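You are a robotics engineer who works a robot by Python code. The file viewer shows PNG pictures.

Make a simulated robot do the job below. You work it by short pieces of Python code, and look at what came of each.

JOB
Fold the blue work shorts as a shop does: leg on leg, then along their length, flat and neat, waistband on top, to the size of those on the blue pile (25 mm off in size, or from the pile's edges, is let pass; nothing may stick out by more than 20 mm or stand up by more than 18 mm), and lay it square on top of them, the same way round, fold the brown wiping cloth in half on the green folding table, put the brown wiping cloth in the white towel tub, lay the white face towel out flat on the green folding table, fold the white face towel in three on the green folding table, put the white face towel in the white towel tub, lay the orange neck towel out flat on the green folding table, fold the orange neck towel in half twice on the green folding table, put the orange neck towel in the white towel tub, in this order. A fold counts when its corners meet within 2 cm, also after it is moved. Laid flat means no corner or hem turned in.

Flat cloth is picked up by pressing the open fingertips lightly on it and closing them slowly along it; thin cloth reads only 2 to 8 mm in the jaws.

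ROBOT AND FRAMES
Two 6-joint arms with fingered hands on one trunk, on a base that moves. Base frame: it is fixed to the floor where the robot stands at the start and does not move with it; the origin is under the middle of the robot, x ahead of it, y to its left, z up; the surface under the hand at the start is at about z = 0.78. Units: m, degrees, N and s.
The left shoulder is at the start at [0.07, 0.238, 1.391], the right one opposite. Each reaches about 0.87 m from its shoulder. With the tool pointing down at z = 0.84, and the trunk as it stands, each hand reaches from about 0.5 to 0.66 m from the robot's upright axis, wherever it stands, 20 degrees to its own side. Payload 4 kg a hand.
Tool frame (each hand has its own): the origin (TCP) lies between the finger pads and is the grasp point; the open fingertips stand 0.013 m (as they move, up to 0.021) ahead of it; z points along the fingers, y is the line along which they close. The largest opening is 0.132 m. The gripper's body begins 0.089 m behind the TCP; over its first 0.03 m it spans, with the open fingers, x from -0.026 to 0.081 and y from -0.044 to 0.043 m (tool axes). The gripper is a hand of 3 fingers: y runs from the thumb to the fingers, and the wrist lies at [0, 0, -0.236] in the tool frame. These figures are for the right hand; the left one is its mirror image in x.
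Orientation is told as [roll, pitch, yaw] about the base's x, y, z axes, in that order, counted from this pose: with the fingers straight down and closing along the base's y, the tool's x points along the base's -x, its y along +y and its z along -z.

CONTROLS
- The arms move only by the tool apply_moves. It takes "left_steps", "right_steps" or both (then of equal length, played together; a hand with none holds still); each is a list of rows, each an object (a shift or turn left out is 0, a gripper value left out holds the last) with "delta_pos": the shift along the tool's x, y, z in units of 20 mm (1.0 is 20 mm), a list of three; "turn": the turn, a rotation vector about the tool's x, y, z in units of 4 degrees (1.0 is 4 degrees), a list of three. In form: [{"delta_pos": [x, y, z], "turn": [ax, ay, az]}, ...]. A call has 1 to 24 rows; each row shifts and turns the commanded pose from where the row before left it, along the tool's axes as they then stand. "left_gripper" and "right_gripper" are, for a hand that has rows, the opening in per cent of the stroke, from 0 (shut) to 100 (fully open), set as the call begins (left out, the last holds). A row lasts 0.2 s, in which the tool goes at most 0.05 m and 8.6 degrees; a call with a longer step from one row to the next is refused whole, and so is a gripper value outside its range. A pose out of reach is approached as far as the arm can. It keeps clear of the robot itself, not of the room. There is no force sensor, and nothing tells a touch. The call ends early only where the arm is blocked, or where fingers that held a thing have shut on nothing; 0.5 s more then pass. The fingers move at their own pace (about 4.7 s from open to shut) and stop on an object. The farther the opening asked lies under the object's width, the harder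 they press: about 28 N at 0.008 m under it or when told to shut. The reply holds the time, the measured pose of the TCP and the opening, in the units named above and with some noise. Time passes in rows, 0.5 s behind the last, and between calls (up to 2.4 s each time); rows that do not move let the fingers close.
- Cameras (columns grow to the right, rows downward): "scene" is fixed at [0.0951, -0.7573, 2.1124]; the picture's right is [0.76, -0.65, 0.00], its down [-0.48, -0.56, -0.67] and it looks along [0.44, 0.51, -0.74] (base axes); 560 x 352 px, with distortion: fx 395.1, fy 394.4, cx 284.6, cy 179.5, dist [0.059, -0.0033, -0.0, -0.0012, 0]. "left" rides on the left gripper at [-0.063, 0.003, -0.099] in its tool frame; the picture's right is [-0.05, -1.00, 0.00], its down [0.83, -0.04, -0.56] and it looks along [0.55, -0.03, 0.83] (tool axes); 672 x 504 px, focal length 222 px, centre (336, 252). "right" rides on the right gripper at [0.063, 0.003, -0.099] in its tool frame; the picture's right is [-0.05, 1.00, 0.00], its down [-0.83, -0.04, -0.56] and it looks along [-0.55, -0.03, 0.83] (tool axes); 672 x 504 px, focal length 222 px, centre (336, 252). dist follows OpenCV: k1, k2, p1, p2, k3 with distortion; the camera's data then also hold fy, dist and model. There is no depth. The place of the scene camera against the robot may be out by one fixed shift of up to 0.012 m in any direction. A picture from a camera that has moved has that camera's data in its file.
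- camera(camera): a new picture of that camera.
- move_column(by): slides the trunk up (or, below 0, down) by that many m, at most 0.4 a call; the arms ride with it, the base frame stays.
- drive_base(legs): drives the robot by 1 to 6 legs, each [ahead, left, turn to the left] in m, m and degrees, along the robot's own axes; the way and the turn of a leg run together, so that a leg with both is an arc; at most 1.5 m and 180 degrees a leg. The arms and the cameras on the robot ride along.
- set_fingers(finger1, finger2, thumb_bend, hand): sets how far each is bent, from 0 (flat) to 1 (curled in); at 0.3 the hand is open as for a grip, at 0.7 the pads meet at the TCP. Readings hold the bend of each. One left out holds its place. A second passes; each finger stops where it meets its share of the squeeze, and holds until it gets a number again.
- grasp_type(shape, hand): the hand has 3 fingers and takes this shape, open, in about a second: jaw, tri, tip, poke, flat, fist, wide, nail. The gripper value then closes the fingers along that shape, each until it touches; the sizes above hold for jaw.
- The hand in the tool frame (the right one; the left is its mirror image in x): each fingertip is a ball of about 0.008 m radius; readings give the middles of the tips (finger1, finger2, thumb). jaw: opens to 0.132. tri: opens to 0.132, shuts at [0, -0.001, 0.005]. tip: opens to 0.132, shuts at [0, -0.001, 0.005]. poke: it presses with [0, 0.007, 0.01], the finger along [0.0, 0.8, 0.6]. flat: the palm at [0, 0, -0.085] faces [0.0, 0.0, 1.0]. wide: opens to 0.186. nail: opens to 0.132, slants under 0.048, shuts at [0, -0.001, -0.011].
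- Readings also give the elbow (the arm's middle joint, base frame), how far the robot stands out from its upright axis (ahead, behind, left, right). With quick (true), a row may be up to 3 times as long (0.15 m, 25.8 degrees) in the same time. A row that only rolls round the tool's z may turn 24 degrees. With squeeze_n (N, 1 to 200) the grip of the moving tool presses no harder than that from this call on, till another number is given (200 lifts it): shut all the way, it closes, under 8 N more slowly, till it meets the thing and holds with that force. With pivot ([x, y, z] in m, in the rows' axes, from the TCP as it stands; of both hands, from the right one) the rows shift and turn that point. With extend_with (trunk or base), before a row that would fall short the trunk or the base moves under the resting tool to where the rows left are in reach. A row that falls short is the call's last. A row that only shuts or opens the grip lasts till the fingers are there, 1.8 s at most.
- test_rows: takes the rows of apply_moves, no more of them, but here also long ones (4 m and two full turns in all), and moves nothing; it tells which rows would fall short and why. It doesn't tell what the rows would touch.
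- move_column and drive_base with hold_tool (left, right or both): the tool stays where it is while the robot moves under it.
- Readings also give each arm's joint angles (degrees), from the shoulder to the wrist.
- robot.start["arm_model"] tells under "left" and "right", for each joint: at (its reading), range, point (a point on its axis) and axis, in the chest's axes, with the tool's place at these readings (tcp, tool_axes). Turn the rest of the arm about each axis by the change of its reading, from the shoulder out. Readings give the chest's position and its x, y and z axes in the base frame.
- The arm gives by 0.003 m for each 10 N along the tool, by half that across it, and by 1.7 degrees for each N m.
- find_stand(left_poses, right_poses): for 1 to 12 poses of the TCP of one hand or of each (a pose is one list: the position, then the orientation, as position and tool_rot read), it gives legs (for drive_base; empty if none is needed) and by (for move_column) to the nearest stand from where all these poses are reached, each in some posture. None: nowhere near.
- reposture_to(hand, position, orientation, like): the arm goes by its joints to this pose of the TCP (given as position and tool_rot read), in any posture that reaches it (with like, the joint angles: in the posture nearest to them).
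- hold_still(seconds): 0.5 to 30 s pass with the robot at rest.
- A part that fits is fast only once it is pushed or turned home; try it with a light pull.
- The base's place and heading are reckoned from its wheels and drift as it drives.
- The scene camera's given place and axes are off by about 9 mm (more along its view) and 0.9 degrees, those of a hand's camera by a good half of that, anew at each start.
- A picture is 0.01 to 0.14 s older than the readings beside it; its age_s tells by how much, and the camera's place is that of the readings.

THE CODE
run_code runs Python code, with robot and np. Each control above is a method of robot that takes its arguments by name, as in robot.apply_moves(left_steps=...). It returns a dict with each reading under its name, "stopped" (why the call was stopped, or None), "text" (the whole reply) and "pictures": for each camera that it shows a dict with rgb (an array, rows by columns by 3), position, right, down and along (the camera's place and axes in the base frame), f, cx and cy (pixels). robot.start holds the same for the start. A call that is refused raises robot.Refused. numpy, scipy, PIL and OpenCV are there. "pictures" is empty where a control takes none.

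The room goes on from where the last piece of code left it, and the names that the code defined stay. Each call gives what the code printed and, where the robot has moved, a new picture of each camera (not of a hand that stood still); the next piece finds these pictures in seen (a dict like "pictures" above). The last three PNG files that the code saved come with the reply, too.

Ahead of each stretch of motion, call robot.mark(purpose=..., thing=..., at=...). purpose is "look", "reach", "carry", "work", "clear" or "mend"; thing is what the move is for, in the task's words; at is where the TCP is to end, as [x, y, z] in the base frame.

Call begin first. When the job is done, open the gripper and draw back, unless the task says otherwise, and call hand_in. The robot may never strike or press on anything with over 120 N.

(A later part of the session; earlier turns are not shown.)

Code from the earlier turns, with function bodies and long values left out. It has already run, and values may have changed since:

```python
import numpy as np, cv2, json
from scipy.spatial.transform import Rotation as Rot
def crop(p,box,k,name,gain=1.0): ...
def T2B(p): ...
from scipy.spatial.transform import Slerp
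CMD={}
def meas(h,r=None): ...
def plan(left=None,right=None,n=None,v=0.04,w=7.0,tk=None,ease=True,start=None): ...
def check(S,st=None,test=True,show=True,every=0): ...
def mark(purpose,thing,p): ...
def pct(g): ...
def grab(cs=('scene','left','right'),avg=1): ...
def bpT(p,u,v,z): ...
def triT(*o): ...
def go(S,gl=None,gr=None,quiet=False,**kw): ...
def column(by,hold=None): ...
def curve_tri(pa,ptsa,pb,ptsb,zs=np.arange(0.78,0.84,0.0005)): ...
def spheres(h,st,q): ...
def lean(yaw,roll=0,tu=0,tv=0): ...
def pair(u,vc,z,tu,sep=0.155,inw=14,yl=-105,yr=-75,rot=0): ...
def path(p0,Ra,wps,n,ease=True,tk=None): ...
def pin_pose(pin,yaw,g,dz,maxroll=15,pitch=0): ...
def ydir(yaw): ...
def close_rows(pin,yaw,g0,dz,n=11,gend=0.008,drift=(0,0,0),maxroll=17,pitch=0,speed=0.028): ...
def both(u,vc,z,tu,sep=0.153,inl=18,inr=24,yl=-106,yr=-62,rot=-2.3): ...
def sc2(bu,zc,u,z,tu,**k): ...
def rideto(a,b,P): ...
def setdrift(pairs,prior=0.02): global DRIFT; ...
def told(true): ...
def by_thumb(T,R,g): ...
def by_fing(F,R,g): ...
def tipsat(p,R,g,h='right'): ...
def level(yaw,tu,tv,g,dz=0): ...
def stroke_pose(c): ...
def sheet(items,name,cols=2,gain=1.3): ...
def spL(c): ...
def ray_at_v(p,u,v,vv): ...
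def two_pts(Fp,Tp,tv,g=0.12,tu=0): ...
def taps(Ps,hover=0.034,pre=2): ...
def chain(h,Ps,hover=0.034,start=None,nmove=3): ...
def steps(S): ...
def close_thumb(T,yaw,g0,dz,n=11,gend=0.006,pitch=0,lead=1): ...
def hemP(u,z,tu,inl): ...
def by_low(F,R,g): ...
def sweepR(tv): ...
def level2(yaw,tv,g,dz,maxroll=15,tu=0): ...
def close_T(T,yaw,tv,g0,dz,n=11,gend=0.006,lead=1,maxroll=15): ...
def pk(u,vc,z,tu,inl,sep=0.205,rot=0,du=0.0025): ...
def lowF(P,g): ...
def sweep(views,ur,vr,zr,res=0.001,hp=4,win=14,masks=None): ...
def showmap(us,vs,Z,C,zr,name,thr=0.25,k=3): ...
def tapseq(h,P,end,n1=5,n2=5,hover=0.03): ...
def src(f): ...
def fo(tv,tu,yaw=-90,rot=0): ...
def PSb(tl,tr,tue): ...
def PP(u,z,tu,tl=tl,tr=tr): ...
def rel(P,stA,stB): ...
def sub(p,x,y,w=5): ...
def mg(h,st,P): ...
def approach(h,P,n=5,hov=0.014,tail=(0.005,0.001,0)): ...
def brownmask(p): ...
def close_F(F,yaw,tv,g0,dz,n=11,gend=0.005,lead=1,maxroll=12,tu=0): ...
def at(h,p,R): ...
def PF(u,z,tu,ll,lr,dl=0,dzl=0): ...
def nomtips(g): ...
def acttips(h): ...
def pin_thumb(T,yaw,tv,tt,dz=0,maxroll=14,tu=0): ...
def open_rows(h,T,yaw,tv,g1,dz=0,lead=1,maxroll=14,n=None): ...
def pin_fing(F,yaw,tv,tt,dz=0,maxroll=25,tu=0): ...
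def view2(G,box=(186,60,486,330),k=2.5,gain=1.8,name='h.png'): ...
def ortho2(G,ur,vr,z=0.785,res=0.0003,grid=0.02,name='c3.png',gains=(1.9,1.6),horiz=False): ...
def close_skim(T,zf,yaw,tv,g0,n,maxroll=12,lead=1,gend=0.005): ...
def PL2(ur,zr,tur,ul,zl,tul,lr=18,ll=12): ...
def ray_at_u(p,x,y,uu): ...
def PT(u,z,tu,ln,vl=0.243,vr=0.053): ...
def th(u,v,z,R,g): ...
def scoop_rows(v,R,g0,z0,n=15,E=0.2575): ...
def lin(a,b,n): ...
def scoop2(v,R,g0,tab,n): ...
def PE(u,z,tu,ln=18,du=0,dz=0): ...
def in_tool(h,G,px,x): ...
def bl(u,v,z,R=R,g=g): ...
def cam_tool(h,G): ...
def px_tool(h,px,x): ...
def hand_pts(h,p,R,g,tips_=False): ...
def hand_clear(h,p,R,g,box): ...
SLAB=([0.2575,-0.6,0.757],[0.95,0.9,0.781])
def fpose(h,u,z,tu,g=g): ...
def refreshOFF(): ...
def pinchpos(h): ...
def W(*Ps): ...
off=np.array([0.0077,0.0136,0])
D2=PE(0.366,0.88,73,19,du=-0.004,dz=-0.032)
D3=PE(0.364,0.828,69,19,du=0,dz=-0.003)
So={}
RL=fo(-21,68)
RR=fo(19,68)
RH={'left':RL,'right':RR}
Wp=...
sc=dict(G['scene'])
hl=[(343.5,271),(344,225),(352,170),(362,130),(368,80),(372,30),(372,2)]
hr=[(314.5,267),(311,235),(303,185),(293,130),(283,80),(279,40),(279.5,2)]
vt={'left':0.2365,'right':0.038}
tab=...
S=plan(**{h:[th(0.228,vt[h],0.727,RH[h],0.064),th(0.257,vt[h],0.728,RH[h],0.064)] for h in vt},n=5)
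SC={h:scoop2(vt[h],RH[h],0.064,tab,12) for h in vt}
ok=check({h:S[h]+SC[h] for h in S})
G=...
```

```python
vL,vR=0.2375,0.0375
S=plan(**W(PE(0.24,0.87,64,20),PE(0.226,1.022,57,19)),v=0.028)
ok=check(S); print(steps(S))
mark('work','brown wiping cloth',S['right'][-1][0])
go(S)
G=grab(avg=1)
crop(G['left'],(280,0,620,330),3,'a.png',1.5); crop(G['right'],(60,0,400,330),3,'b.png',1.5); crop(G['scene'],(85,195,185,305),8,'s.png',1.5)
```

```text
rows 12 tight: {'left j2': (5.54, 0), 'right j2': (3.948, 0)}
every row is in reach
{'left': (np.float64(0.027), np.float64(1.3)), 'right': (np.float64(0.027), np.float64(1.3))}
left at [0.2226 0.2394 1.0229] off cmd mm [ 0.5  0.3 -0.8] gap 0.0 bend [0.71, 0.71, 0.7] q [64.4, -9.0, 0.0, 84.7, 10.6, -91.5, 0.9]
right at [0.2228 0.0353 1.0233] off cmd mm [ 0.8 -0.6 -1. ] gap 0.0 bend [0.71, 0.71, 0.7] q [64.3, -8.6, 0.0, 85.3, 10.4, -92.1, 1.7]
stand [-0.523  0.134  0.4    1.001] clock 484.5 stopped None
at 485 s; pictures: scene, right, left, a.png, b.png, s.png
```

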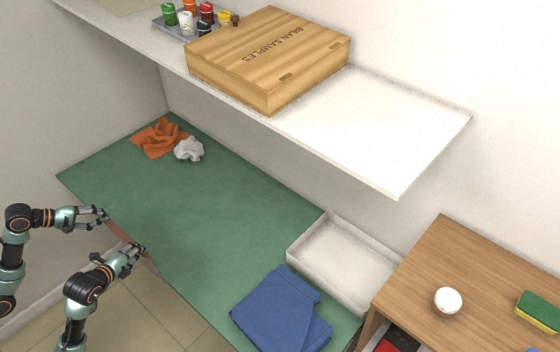

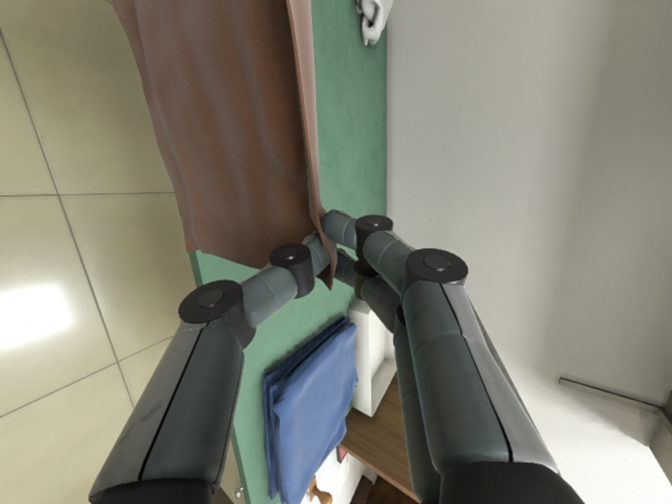

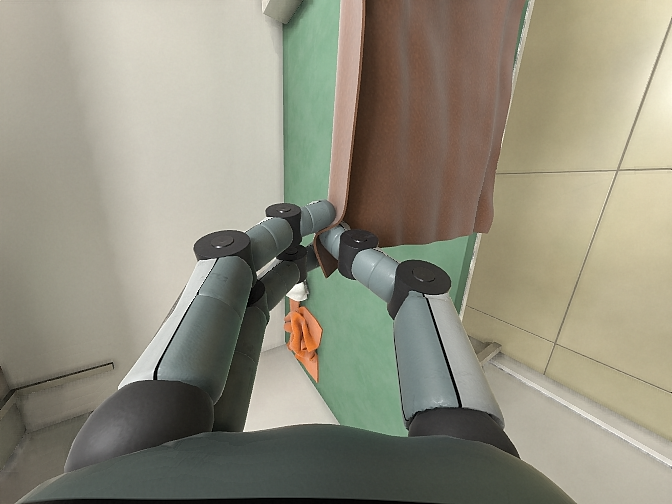

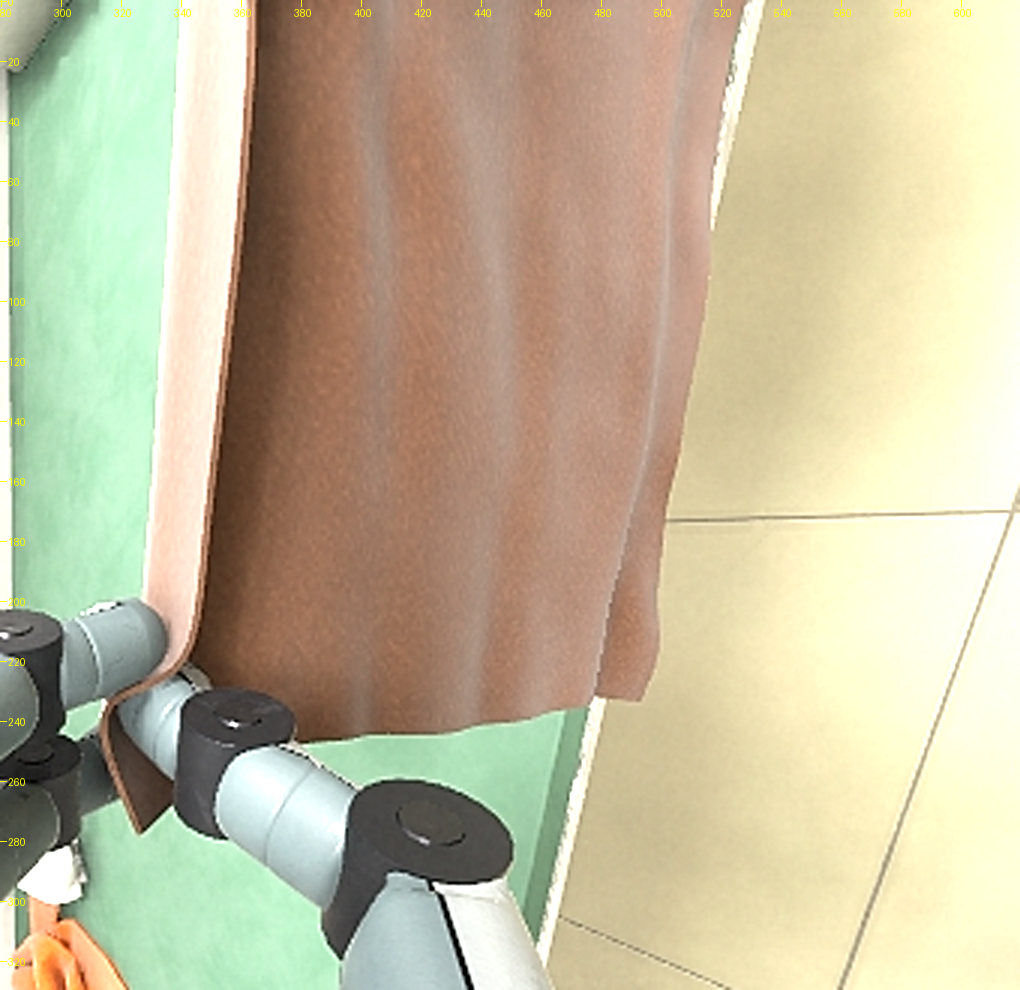

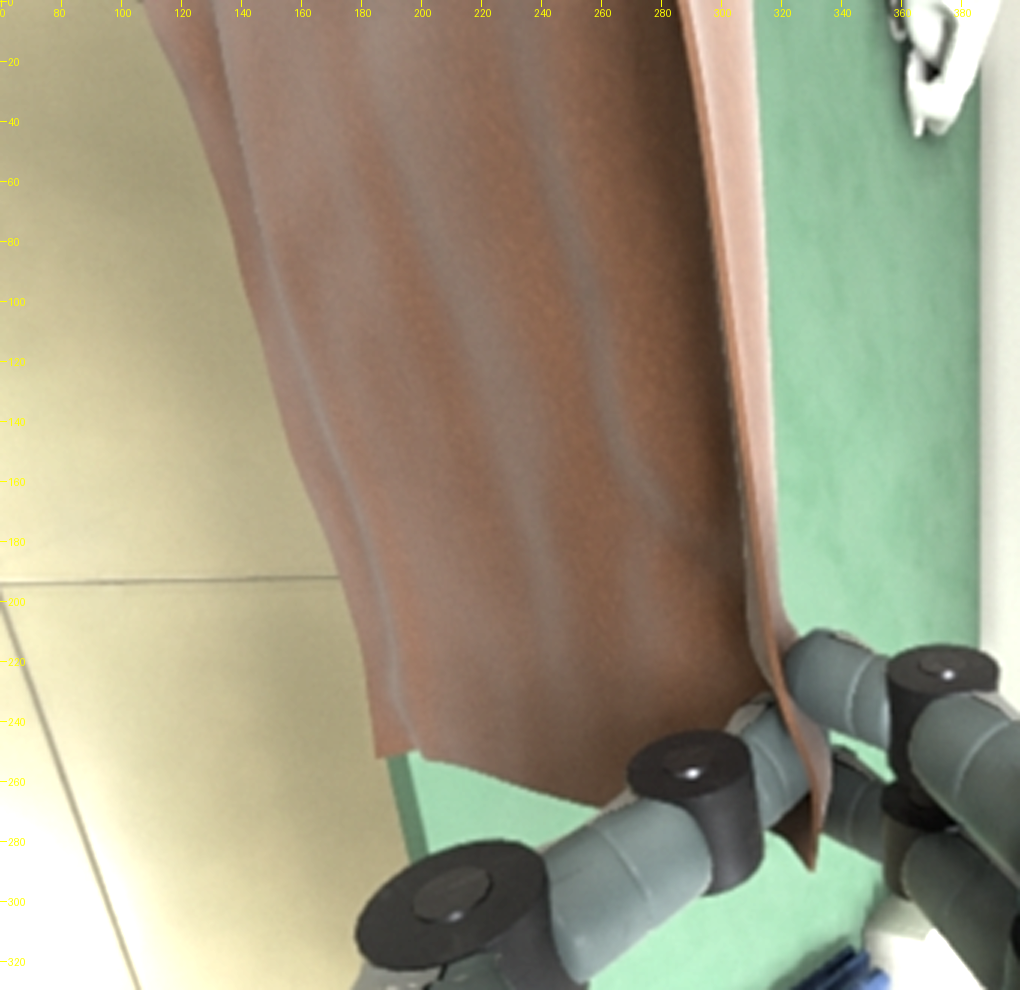

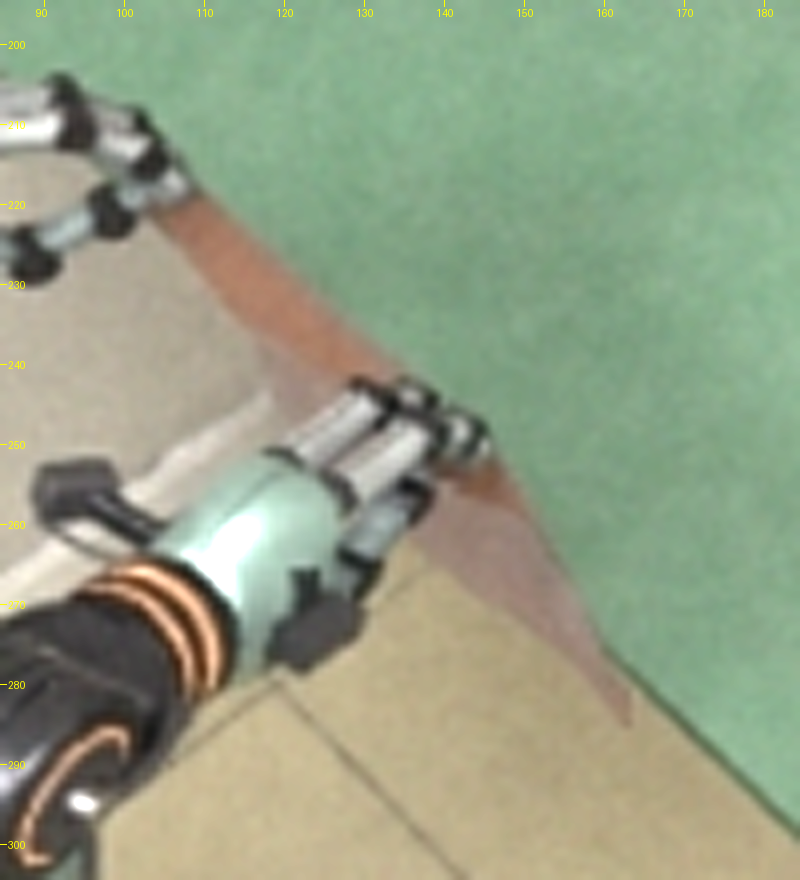

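```python
sc=dict(G['scene']); sc['position']=sc['position']+T2B(off)
print('R',triT((G['right'],184.5,252),(sc,163,285.5)))
print('L',triT((G['left'],493,233),(sc,118.5,245)))
for z in(0.79,0.80,0.81): print(z,bpT(G['right'],184.5,252,z).round(4),bpT(G['left'],493,233,z).round(4))
hl=[(493,233),(499,210),(501,175),(508,130),(515,90),(520,45),(527,2)]
hr=[(184.5,252),(180,215),(172,185),(156,150),(143,105),(130,55),(108,2)]
print(curve_tri(G['right'],hr,G['left'],hl,np.arange(0.775,0.84,0.0005)))
for x in(0.01,0.015,0.02): print('tips',in_tool('left',G,(326,277.5),x),in_tool('right',G,(330.5,290),-x))
print(pinchpos('left'),pinchpos('right'))
```

```text
R (array([0.2361, 0.01  , 0.8029]), array([0.0015, 0.0015]))
L (array([0.2201, 0.2478, 0.8403]), array([0.0049, 0.0049]))
0.79 [0.2423 0.0078 0.79  ] [0.2335 0.2526 0.79  ]
0.8 [0.2386 0.0097 0.8   ] [0.2298 0.2514 0.8   ]
0.81 [0.235  0.0116 0.81  ] [0.2262 0.2501 0.81  ]
[[ 0.2477  0.005   0.775  29.5164]
 [ 0.2335  0.0528  0.8245  2.0888]
 [ 0.2469  0.0852  0.7865  0.0377]
 [ 0.2299  0.116   0.814   4.5627]
 [ 0.2194  0.1459  0.8395  4.0096]
 [ 0.2392  0.209   0.78    0.0198]
 [ 0.2205  0.2256  0.8165  2.9587]]
tips [ 0.01    0.001  -0.0206] [-0.01   -0.0013 -0.0173]
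tips [ 0.015   0.001  -0.0148] [-0.015  -0.0018 -0.012 ]
tips [ 0.02    0.0011 -0.009 ] [-0.02   -0.0023 -0.0067]
[0.2265 0.2378 1.0212] [0.2268 0.0369 1.021 ]
at 485 s; pictures: none, as the robot has not moved
```

```python
B=PE(0.221,0.961,56,19); C=PE(0.29,0.956,64,19); D=PE(0.36,0.928,72,19)
S1=plan(**W(B),v=0.016)
S2=plan(**W(C,D),v=0.02,start=B)
S={h:S1[h]+S2[h] for h in S1}
ok=check(S); print(steps(S))
if ok:
    mark('work','brown wiping cloth',S['right'][-1][0])
    go(S)
    G=grab(avg=2)
    crop(G['scene'],(90,190,230,310),7,'s.png',1.3)
```

```text
rows 16 tight: {'right j2': (9.726, 5), 'left j2': (10.05, 5)}
every row is in reach
{'left': (np.float64(0.019), np.float64(2.2)), 'right': (np.float64(0.019), np.float64(2.2))}
left at [0.3572 0.2395 0.9284] off cmd mm [ 1.5  0.4 -0.2] gap 0.0 bend [0.71, 0.71, 0.7] q [64.1, -6.5, 0.0, 51.8, 18.4, -45.5, -14.4]
right at [0.3568 0.0358 0.9294] off cmd mm [ 1.3 -0.1  0.2] gap 0.0 bend [0.71, 0.71, 0.7] q [63.4, -6.1, 0.0, 53.4, 17.9, -46.3, -13.2]
stand [-0.522  0.134  0.4    1.001] clock 490.7 stopped None
at 491 s; pictures: scene, right, left, s.png
```

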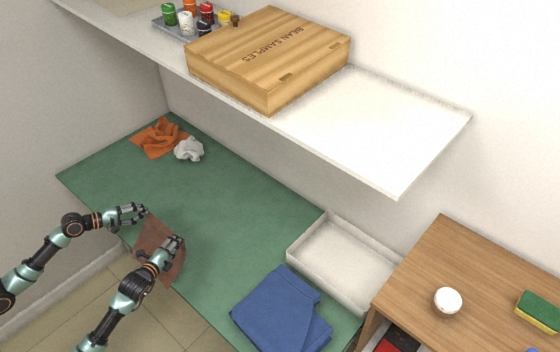

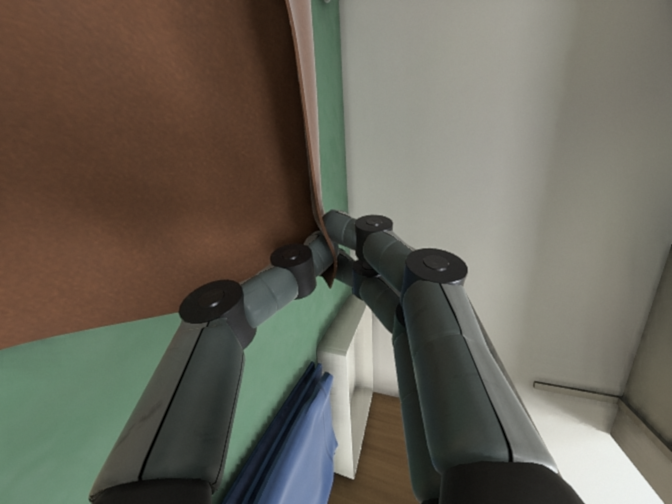

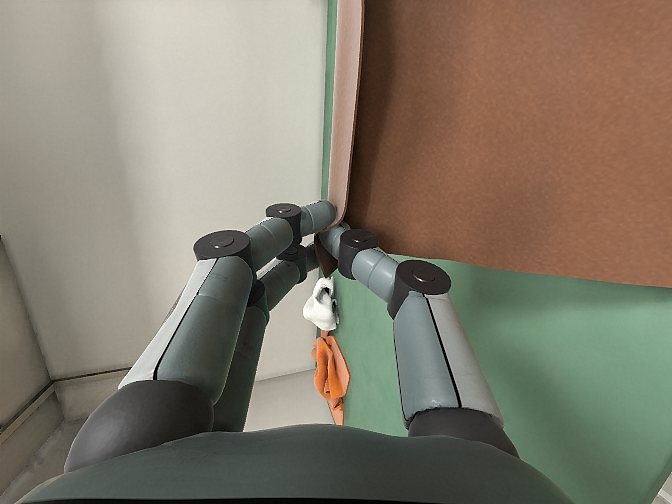

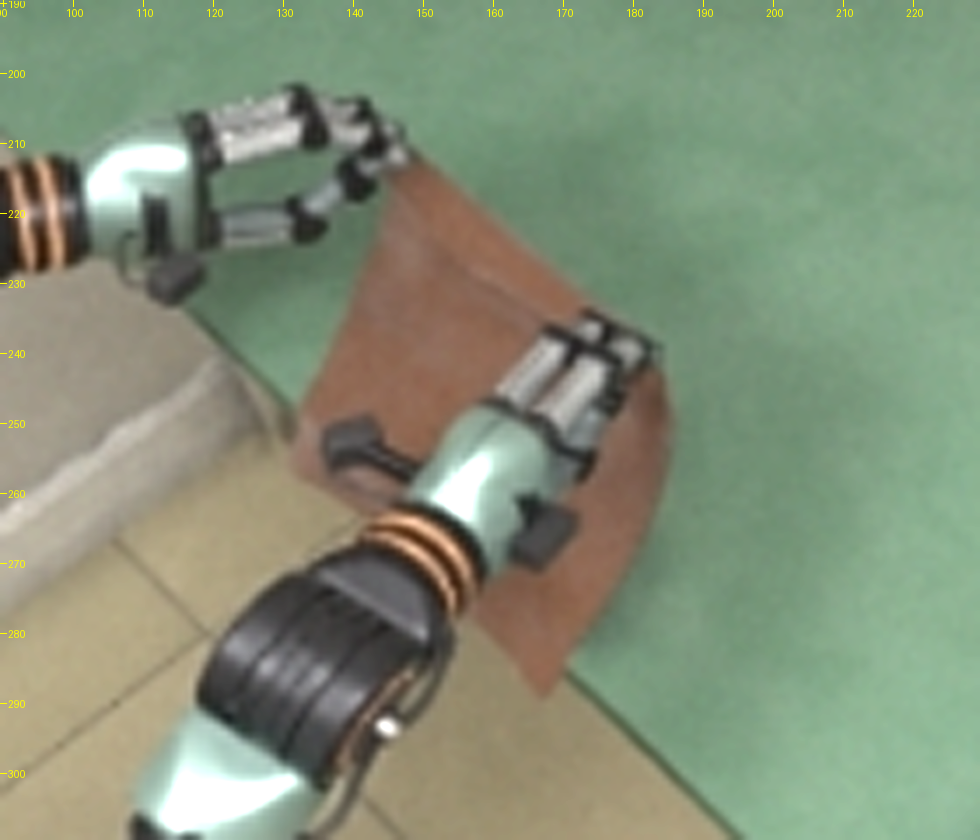

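```python
sc=dict(G['scene']); sc['position']=sc['position']+T2B(off)
print('side edges at table edge',bpT(sc,170,285.2,0.783).round(4),bpT(sc,132,248.3,0.783).round(4))
for nm,px in(('R',(166.8,289.7)),('L',(130.6,256.2))):
    for z in(0.78,0.77,0.76,0.75,0.74): print(nm,bpT(sc,*px,z).round(4))
vL,vR=0.2335,0.0335
Ps=[PE(0.366,0.885,73,19),PE(0.36,0.858,71,19),PE(0.33,0.836,64,19),PE(0.29,0.82,62,19),PE(0.258,0.812,62,19)]
S=plan(**W(*Ps),v=0.02)
ok=check(S); print(steps(S),[round(min(hand_clear(h,*P,0.0,SLAB) for P in S[h]),4) for h in S])
```

```text
side edges at table edge [0.2554 0.0027 0.783 ] [0.26   0.2429 0.783 ]
R [ 0.2373 -0.001   0.78  ]
R [0.2392 0.0048 0.77  ]
R [0.241  0.0105 0.76  ]
R [0.2429 0.0163 0.75  ]
R [0.2447 0.022  0.74  ]
L [0.2361 0.2187 0.78  ]
L [0.2379 0.2261 0.77  ]
L [0.2397 0.2335 0.76  ]
L [0.2416 0.2409 0.75  ]
L [0.2434 0.2483 0.74  ]
rows 12 tight: {'left j2': (6.6, 11), 'right j2': (7.432, 11)}
every row is in reach
{'left': (np.float64(0.019), np.float64(3.1)), 'right': (np.float64(0.019), np.float64(3.1))} [0.0184, 0.019]
at 491 s; pictures: scene
```

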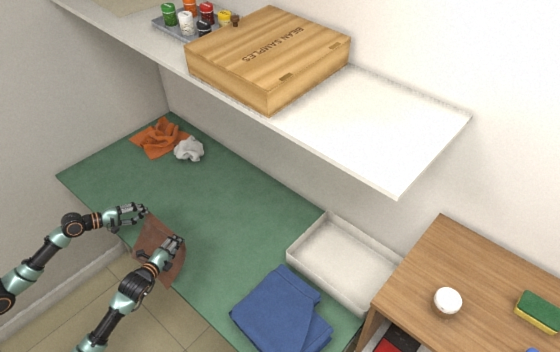

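```python
vL,vR=0.2375,0.0375
P1=PE(0.361,0.926,72,19,du=0.005,dz=0.011)
S0=plan(**W(P1),n=2,ease=0.3)
Pa=PE(0.366,0.885,73,19,du=0.002,dz=0.004)
vL,vR=0.2345,0.0345
Ps=[Pa,PE(0.36,0.858,71,19),PE(0.33,0.836,64,19),PE(0.29,0.82,62,19),PE(0.258,0.812,62,19)]
S=plan(**W(*Ps),v=0.02,start=P1)
S={h:S0[h]+S[h] for h in S}
ok=check(S); print(steps(S))
if ok:
    mark('work','brown wiping cloth',S['right'][-1][0])
    go(S)
    G=grab(avg=2)
    view2(G,box=(156,60,516,360),k=2.2,gain=1.5)
    crop(G['scene'],(110,210,210,305),9,'s.png',1.3)
```

```text
rows 15 tight: {'left j2': (6.74, 14), 'right j2': (7.29, 14)}
every row is in reach
{'left': (np.float64(0.02), np.float64(3.0)), 'right': (np.float64(0.018), np.float64(2.9))}
left at [0.2552 0.2368 0.8131] off cmd mm [ 1.3  0.7 -0.3] gap 0.0 bend [0.71, 0.71, 0.7] q [39.7, -9.1, 0.0, 82.1, 12.6, -60.7, -10.2]
right at [0.2552 0.0326 0.8142] off cmd mm [ 1.4 -0.4  0.3] gap 0.0 bend [0.71, 0.71, 0.7] q [39.8, -8.0, 0.0, 82.9, 12.9, -62.1, -9.0]
stand [-0.523  0.134  0.4    1.001] clock 494.4 stopped None
at 494 s; pictures: scene, right, left, h.png, s.png
```

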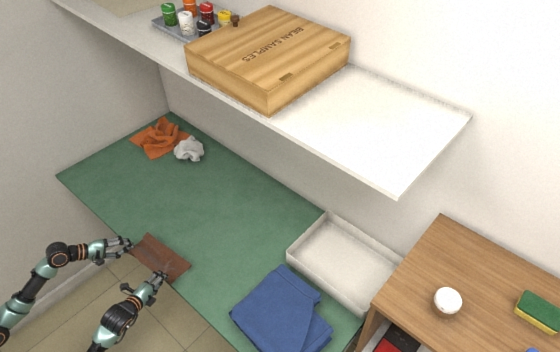

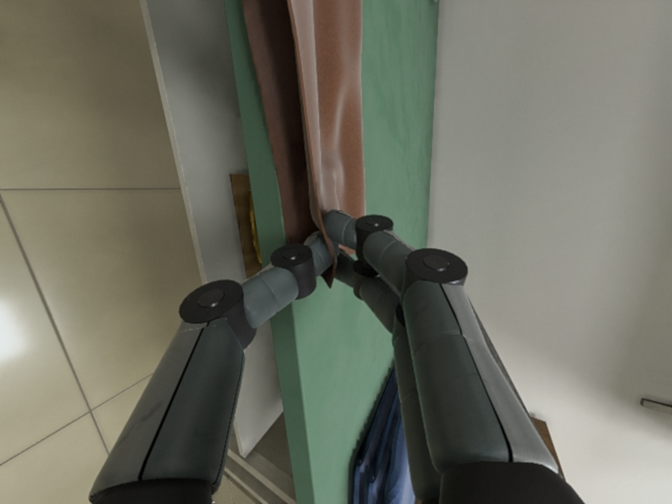

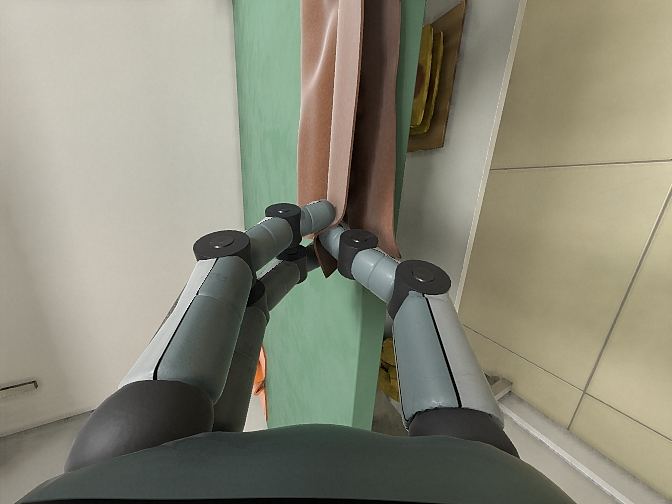

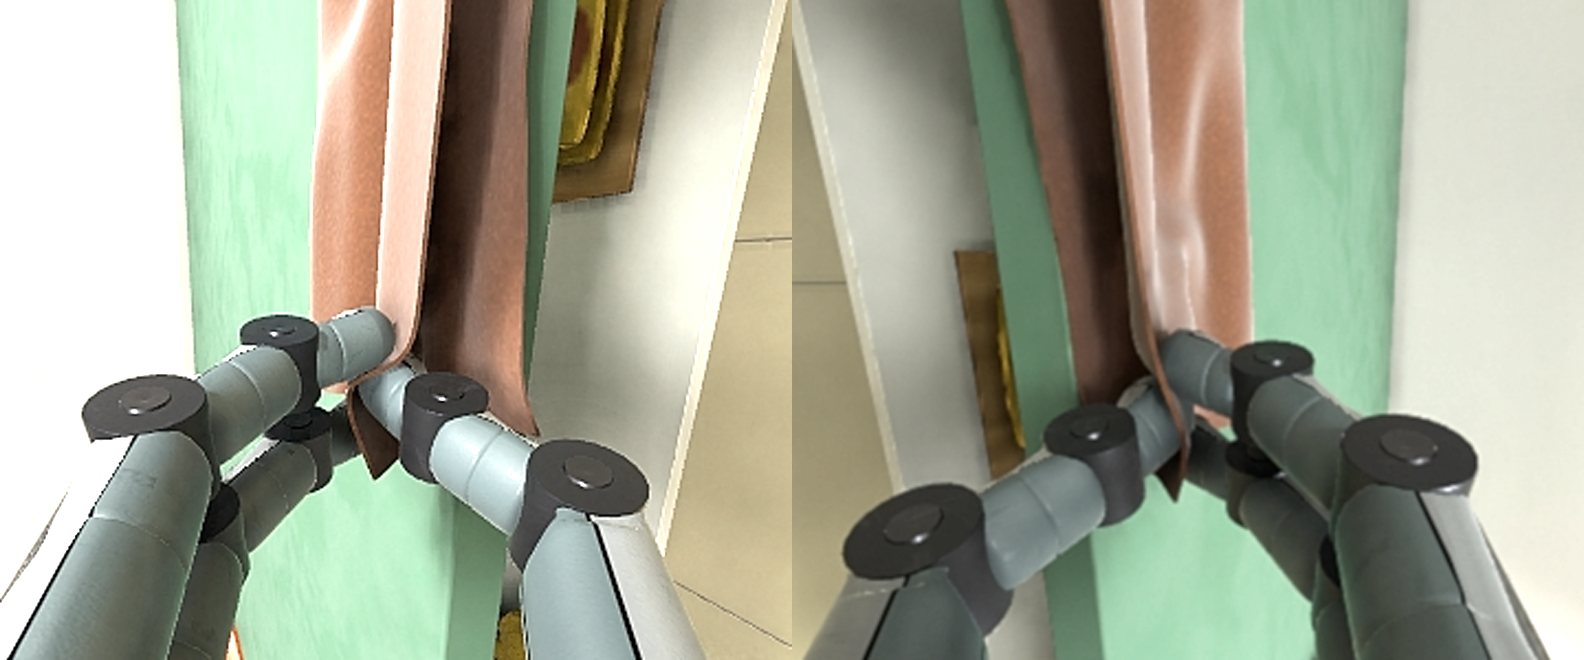

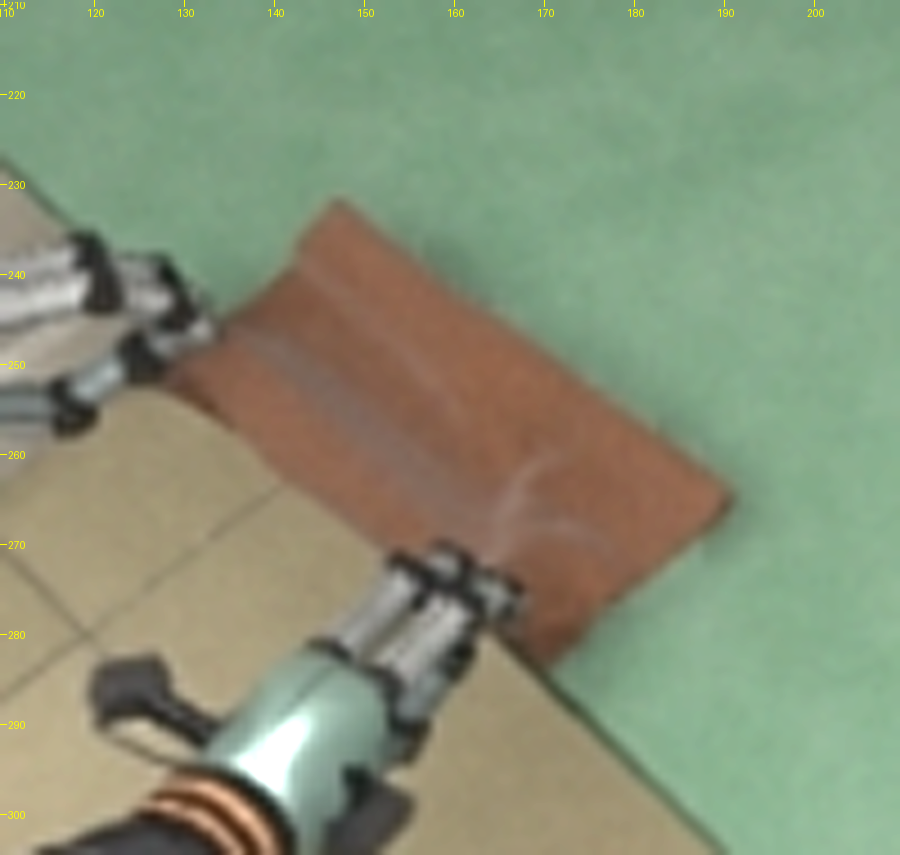

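```python
vL,vR=0.2375,0.0375
S0=plan(**W(PE(0.24,0.90,60,19,dz=0.005),PE(0.222,1.008,56,19,dz=0.011)),v=0.03)
B=PE(0.220,0.948,56,19,dz=0.011); C=PE(0.29,0.942,64,19,du=0.002,dz=0.011); D=PE(0.358,0.914,72,19,du=0.004,dz=0.010)
S1=plan(**W(B),v=0.016,start={h:S0[h][-1] for h in S0})
S2=plan(**W(C,D),v=0.02,start=B)
S={h:S0[h]+[S0[h][-1]]+S1[h]+S2[h] for h in S1}
ok=check(S); print(steps(S))
if ok:
    mark('mend','brown wiping cloth',S['right'][-1][0])
    go(S)
    G=grab(avg=2)
    crop(G['scene'],(90,190,230,310),7,'s.png',1.3)
```

```text
rows 27 tight: {'left j2': (6.94, 0), 'right j2': (7.318, 0)}
every row is in reach
{'left': (np.float64(0.029), np.float64(2.2)), 'right': (np.float64(0.027), np.float64(2.2))}
left at [0.3589 0.2396 0.9235] off cmd mm [ 1.2  0.5 -1.1] gap 0.0 bend [0.71, 0.71, 0.7] q [64.1, -6.4, 0.0, 50.8, 19.0, -44.6, -15.0]
right at [0.3549 0.0358 0.915 ] off cmd mm [ 1.4 -0.2 -0.2] gap 0.0 bend [0.71, 0.71, 0.7] q [61.7, -6.2, 0.0, 54.2, 17.8, -45.6, -13.6]
stand [-0.522  0.134  0.4    1.001] clock 500.8 stopped None
at 501 s; pictures: scene, right, left, s.png
```

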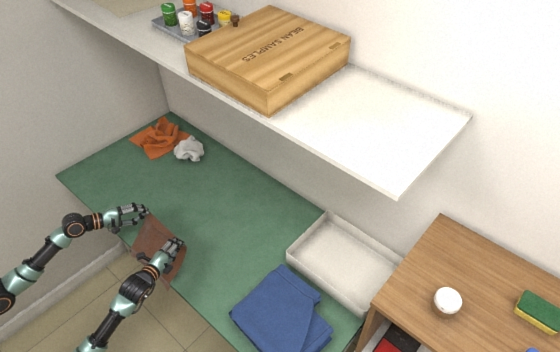

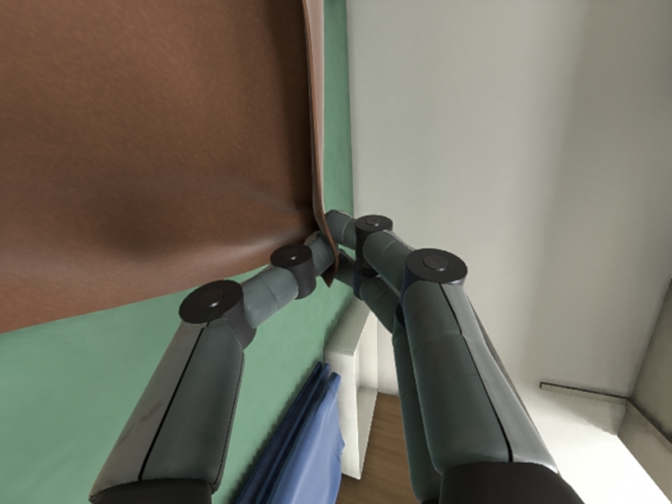

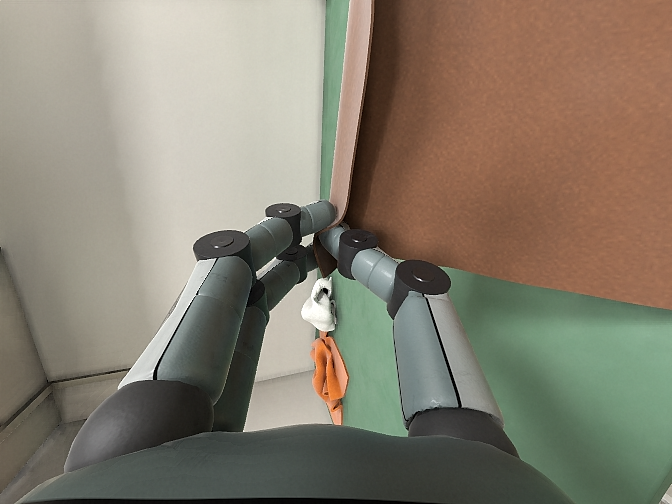

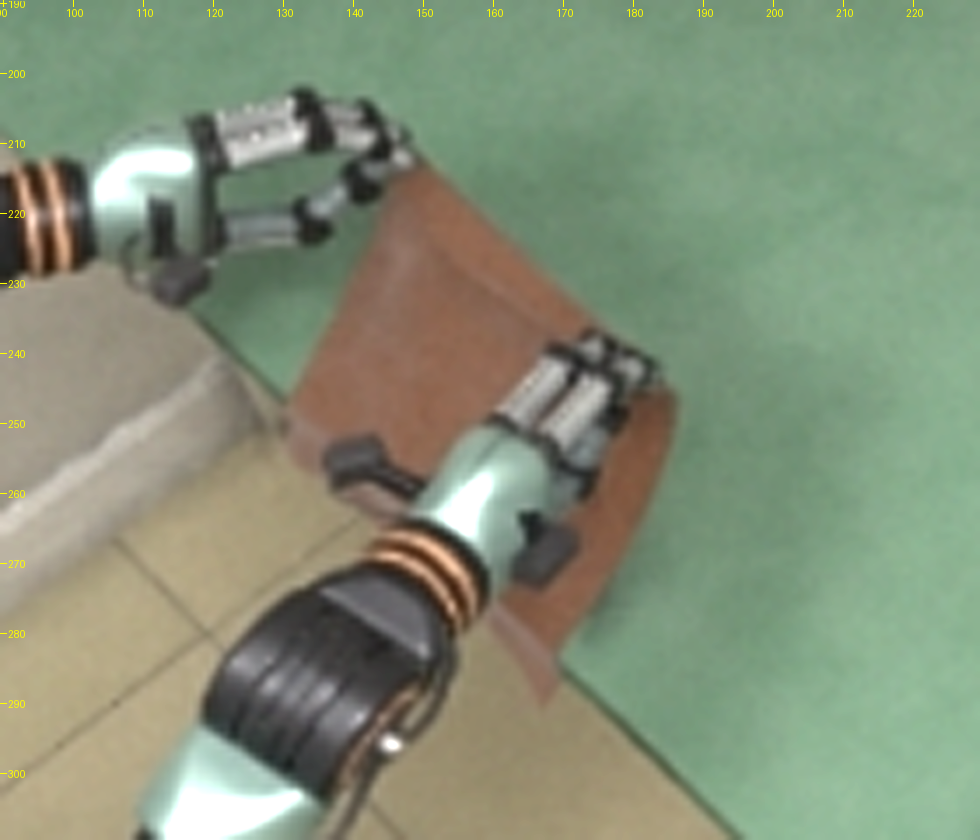

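```python
Pa=PE(0.357,0.876,72,19,du=0.003,dz=0.006)
vL,vR=0.2345,0.0345
Ps=[Pa,PE(0.349,0.851,69,19,dz=0.002),PE(0.32,0.832,64,19),PE(0.285,0.82,62,19),PE(0.25,0.812,62,19)]
S=plan(**W(*Ps),v=0.018)
ok=check(S); print(steps(S))
if ok:
    mark('work','brown wiping cloth',S['right'][-1][0])
    go(S)
    G=grab(avg=2)
    view2(G,box=(156,60,516,360),k=2.2,gain=1.5)
    crop(G['scene'],(110,210,210,305),9,'s.png',1.3)
```

```text
rows 13 tight: {'left j2': (6.107, 12), 'right j2': (6.636, 12)}
every row is in reach
{'left': (np.float64(0.017), np.float64(2.2)), 'right': (np.float64(0.017), np.float64(2.2))}
left at [0.2475 0.237  0.8126] off cmd mm [ 1.6  0.9 -0.8] gap 0.0 bend [0.71, 0.71, 0.7] q [38.4, -9.5, 0.0, 84.4, 12.1, -61.8, -9.9]
right at [0.2474 0.0325 0.8136] off cmd mm [ 1.6 -0.4 -0.3] gap 0.0 bend [0.71, 0.71, 0.7] q [38.1, -8.3, 0.0, 85.4, 12.5, -62.6, -9.0]
stand [-0.523  0.134  0.4    1.001] clock 504.2 stopped None
at 504 s; pictures: scene, right, left, h.png, s.png
```

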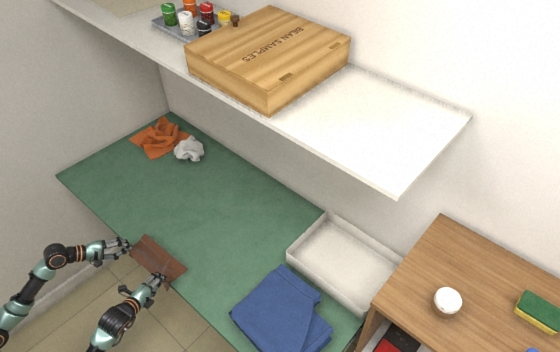

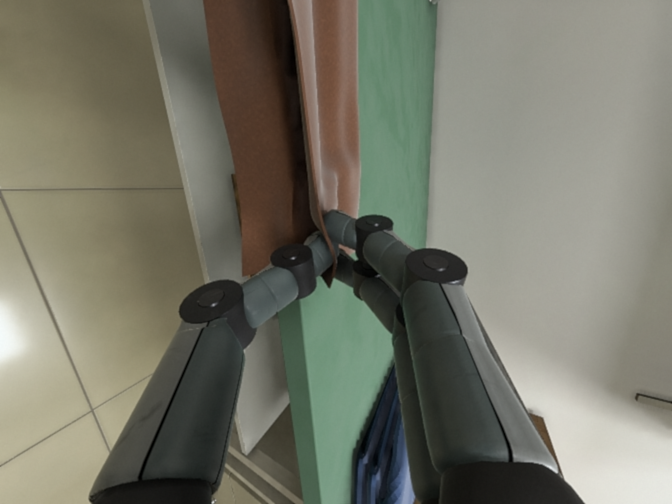

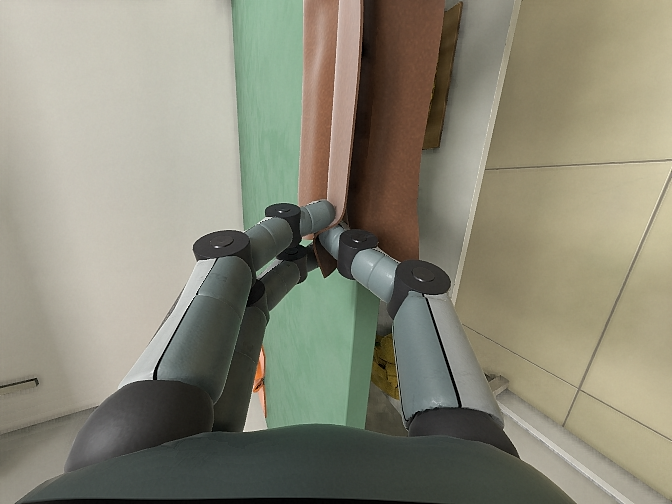

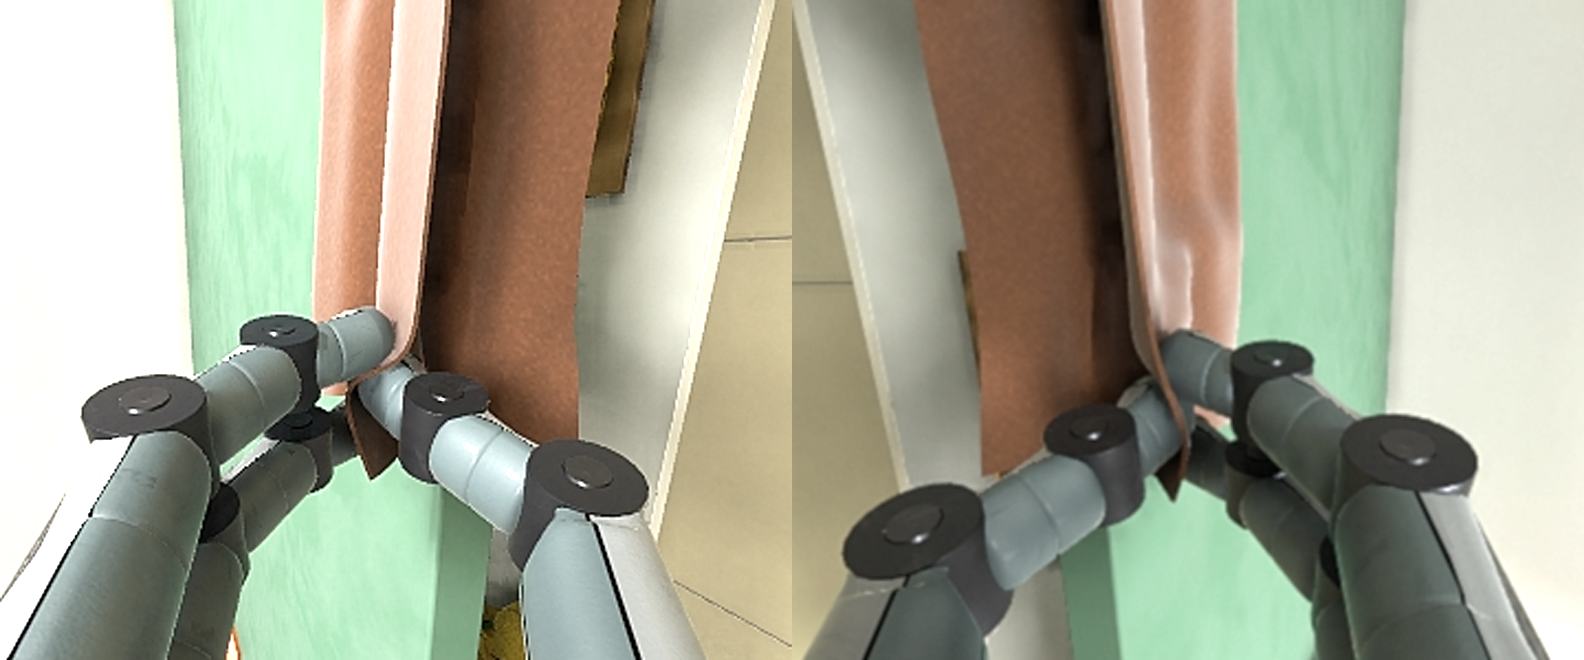

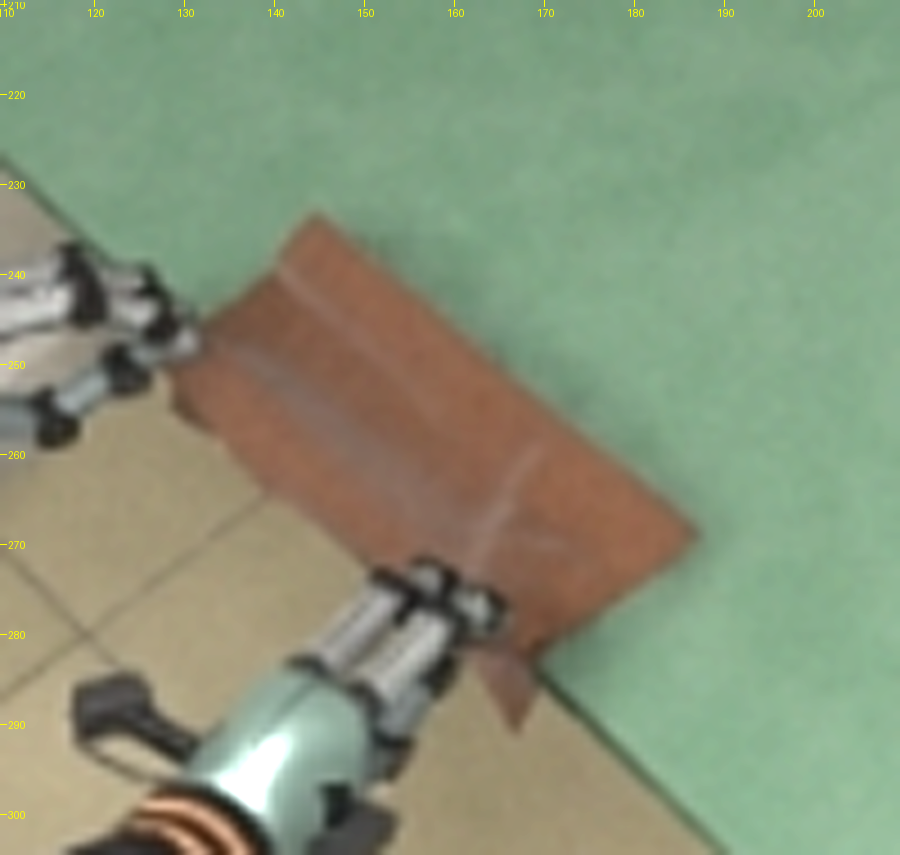

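```python
sc=dict(G['scene']); sc['position']=sc['position']+T2B(off)
print('R',triT((G['right'],242.5,276.5),(sc,166.8,291)))
print('L',triT((G['left'],419.5,266),(sc,128.8,255)))
for uu in(0.24,0.245,0.25): print(uu,ray_at_u(G['right'],242.5,276.5,uu),ray_at_u(G['left'],419.5,262,uu),ray_at_u(G['left'],355,280,0.2575))
print('fold ends',bpT(sc,144.8,233,0.79).round(4),bpT(sc,187.3,269,0.79).round(4))
print('upper side edges at table edge',bpT(sc,168.5,282.5,0.79).round(4))
for h,px,sg in(('left',(326,277.5),1),('right',(330,288),-1)):
    p,R=meas(h)
    for x in(0.01,0.015,0.02): print(h,(p+R@in_tool(h,G,px,sg*x)).round(4))
print(pinchpos('left'),pinchpos('right'))
crop(G['left'],(290,190,450,310),7,'a.png',1.8)
```

```text
R (array([0.24  , 0.0129, 0.7489]), array([0.0002, 0.0002]))
L (array([0.2425, 0.2585, 0.7427]), array([0.0018, 0.0018]))
0.24 [0.24   0.0131 0.7493] [0.24   0.2553 0.7485] [0.2575 0.269  0.7871]
0.245 [0.245  0.0103 0.7424] [0.245  0.2575 0.7423] [0.2575 0.269  0.7871]
0.25 [0.25   0.0076 0.7354] [0.25   0.2597 0.7361] [0.2575 0.269  0.7871]
fold ends [0.334  0.2602 0.79  ] [0.3373 0.0023 0.79  ]
upper side edges at table edge [0.2572 0.0115 0.79  ]
left [0.2334 0.2532 0.8211]
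left [0.2398 0.256  0.8179]
left [0.2461 0.2589 0.8146]
right [0.2362 0.0178 0.8178]
right [0.2419 0.0149 0.8142]
right [0.2475 0.0119 0.8107]
[0.2516 0.2354 0.8113] [0.2516 0.0341 0.8117]
at 504 s; pictures: a.png
```

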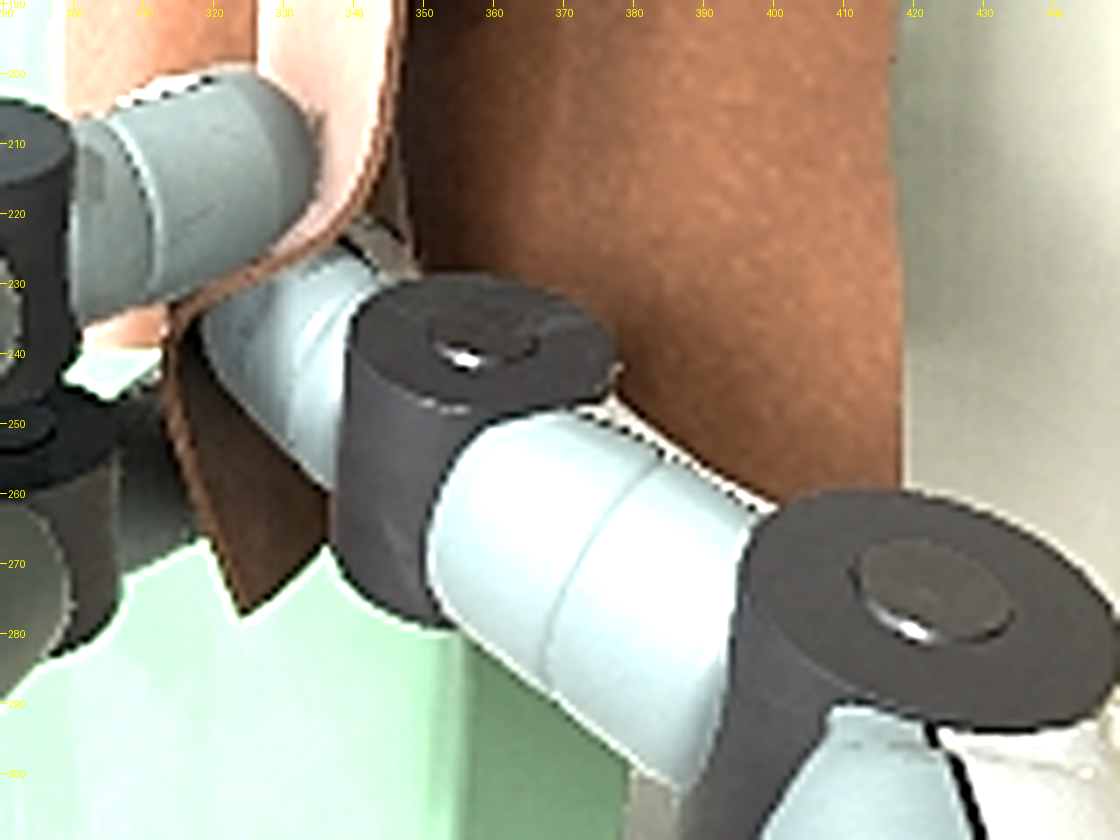

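```python
vL,vR=0.235,0.0335
Pe=PE(0.227,0.788,62,19,du=-0.004)
S=plan(**W(PE(0.236,0.802,62,19,du=-0.002),Pe),n=5)
ok=check(S); print(steps(S))
def release_rows(h,Tend,Rend,g1,n):
    p,R=CMD[h]; a=acttips(h); T0=p+R@a[2]
    Rs=Slerp([0,1],Rot.from_matrix([R,Rend])); out=[]
    for i in range(n):
        g=min(g1,0.0056*max(0,i+0.3)); k=g/g1; Ri=Rs((i+1)/n).as_matrix()
        out.append(by_thumb(T0+(np.asarray(Tend)-T0)*k,Ri,g))
    return out
if ok:
    mark('work','brown wiping cloth',S['right'][-1][0])
    go(S,quiet=True)
    rows=release_rows('left',[0.208,0.2365,0.735],fo(-21,66),0.06,12)
    check({'left':rows})
    mark('clear','brown wiping cloth',rows[-1][0])
    go({'left':rows},gl=pct(0.06))
    G=grab(avg=2)
    view2(G,box=(186,60,486,330),k=2.5,gain=1.5)
    crop(G['scene'],(110,210,210,305),9,'s.png',1.3)
```

```text
rows 5 tight: {'left j2': (3.616, 4), 'right j2': (4.57, 4)}
every row is in reach
{'left': (np.float64(0.01), np.float64(0.0)), 'right': (np.float64(0.009), np.float64(0.0))}
rows 12 tight: {'left j2': (4.078, 0)}
every row is in reach
left at [0.2218 0.2397 0.7702] off cmd mm [ 1.5  1.8 -1.5] gap 0.0605 bend [0.52, 0.52, 0.52] q [29.1, -8.3, 0.0, 89.1, 18.1, -55.1, -16.1]
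right at [0.2236 0.0304 0.7891] off cmd mm [ 0.8 -1.6 -0.8] gap 0.0 bend [0.71, 0.71, 0.7] q [32.2, -8.8, 0.0, 90.7, 12.4, -62.2, -10.1]
stand [-0.523  0.134  0.4    1.001] clock 508.4 stopped None
at 508 s; pictures: scene, right, left, h.png, s.png
```

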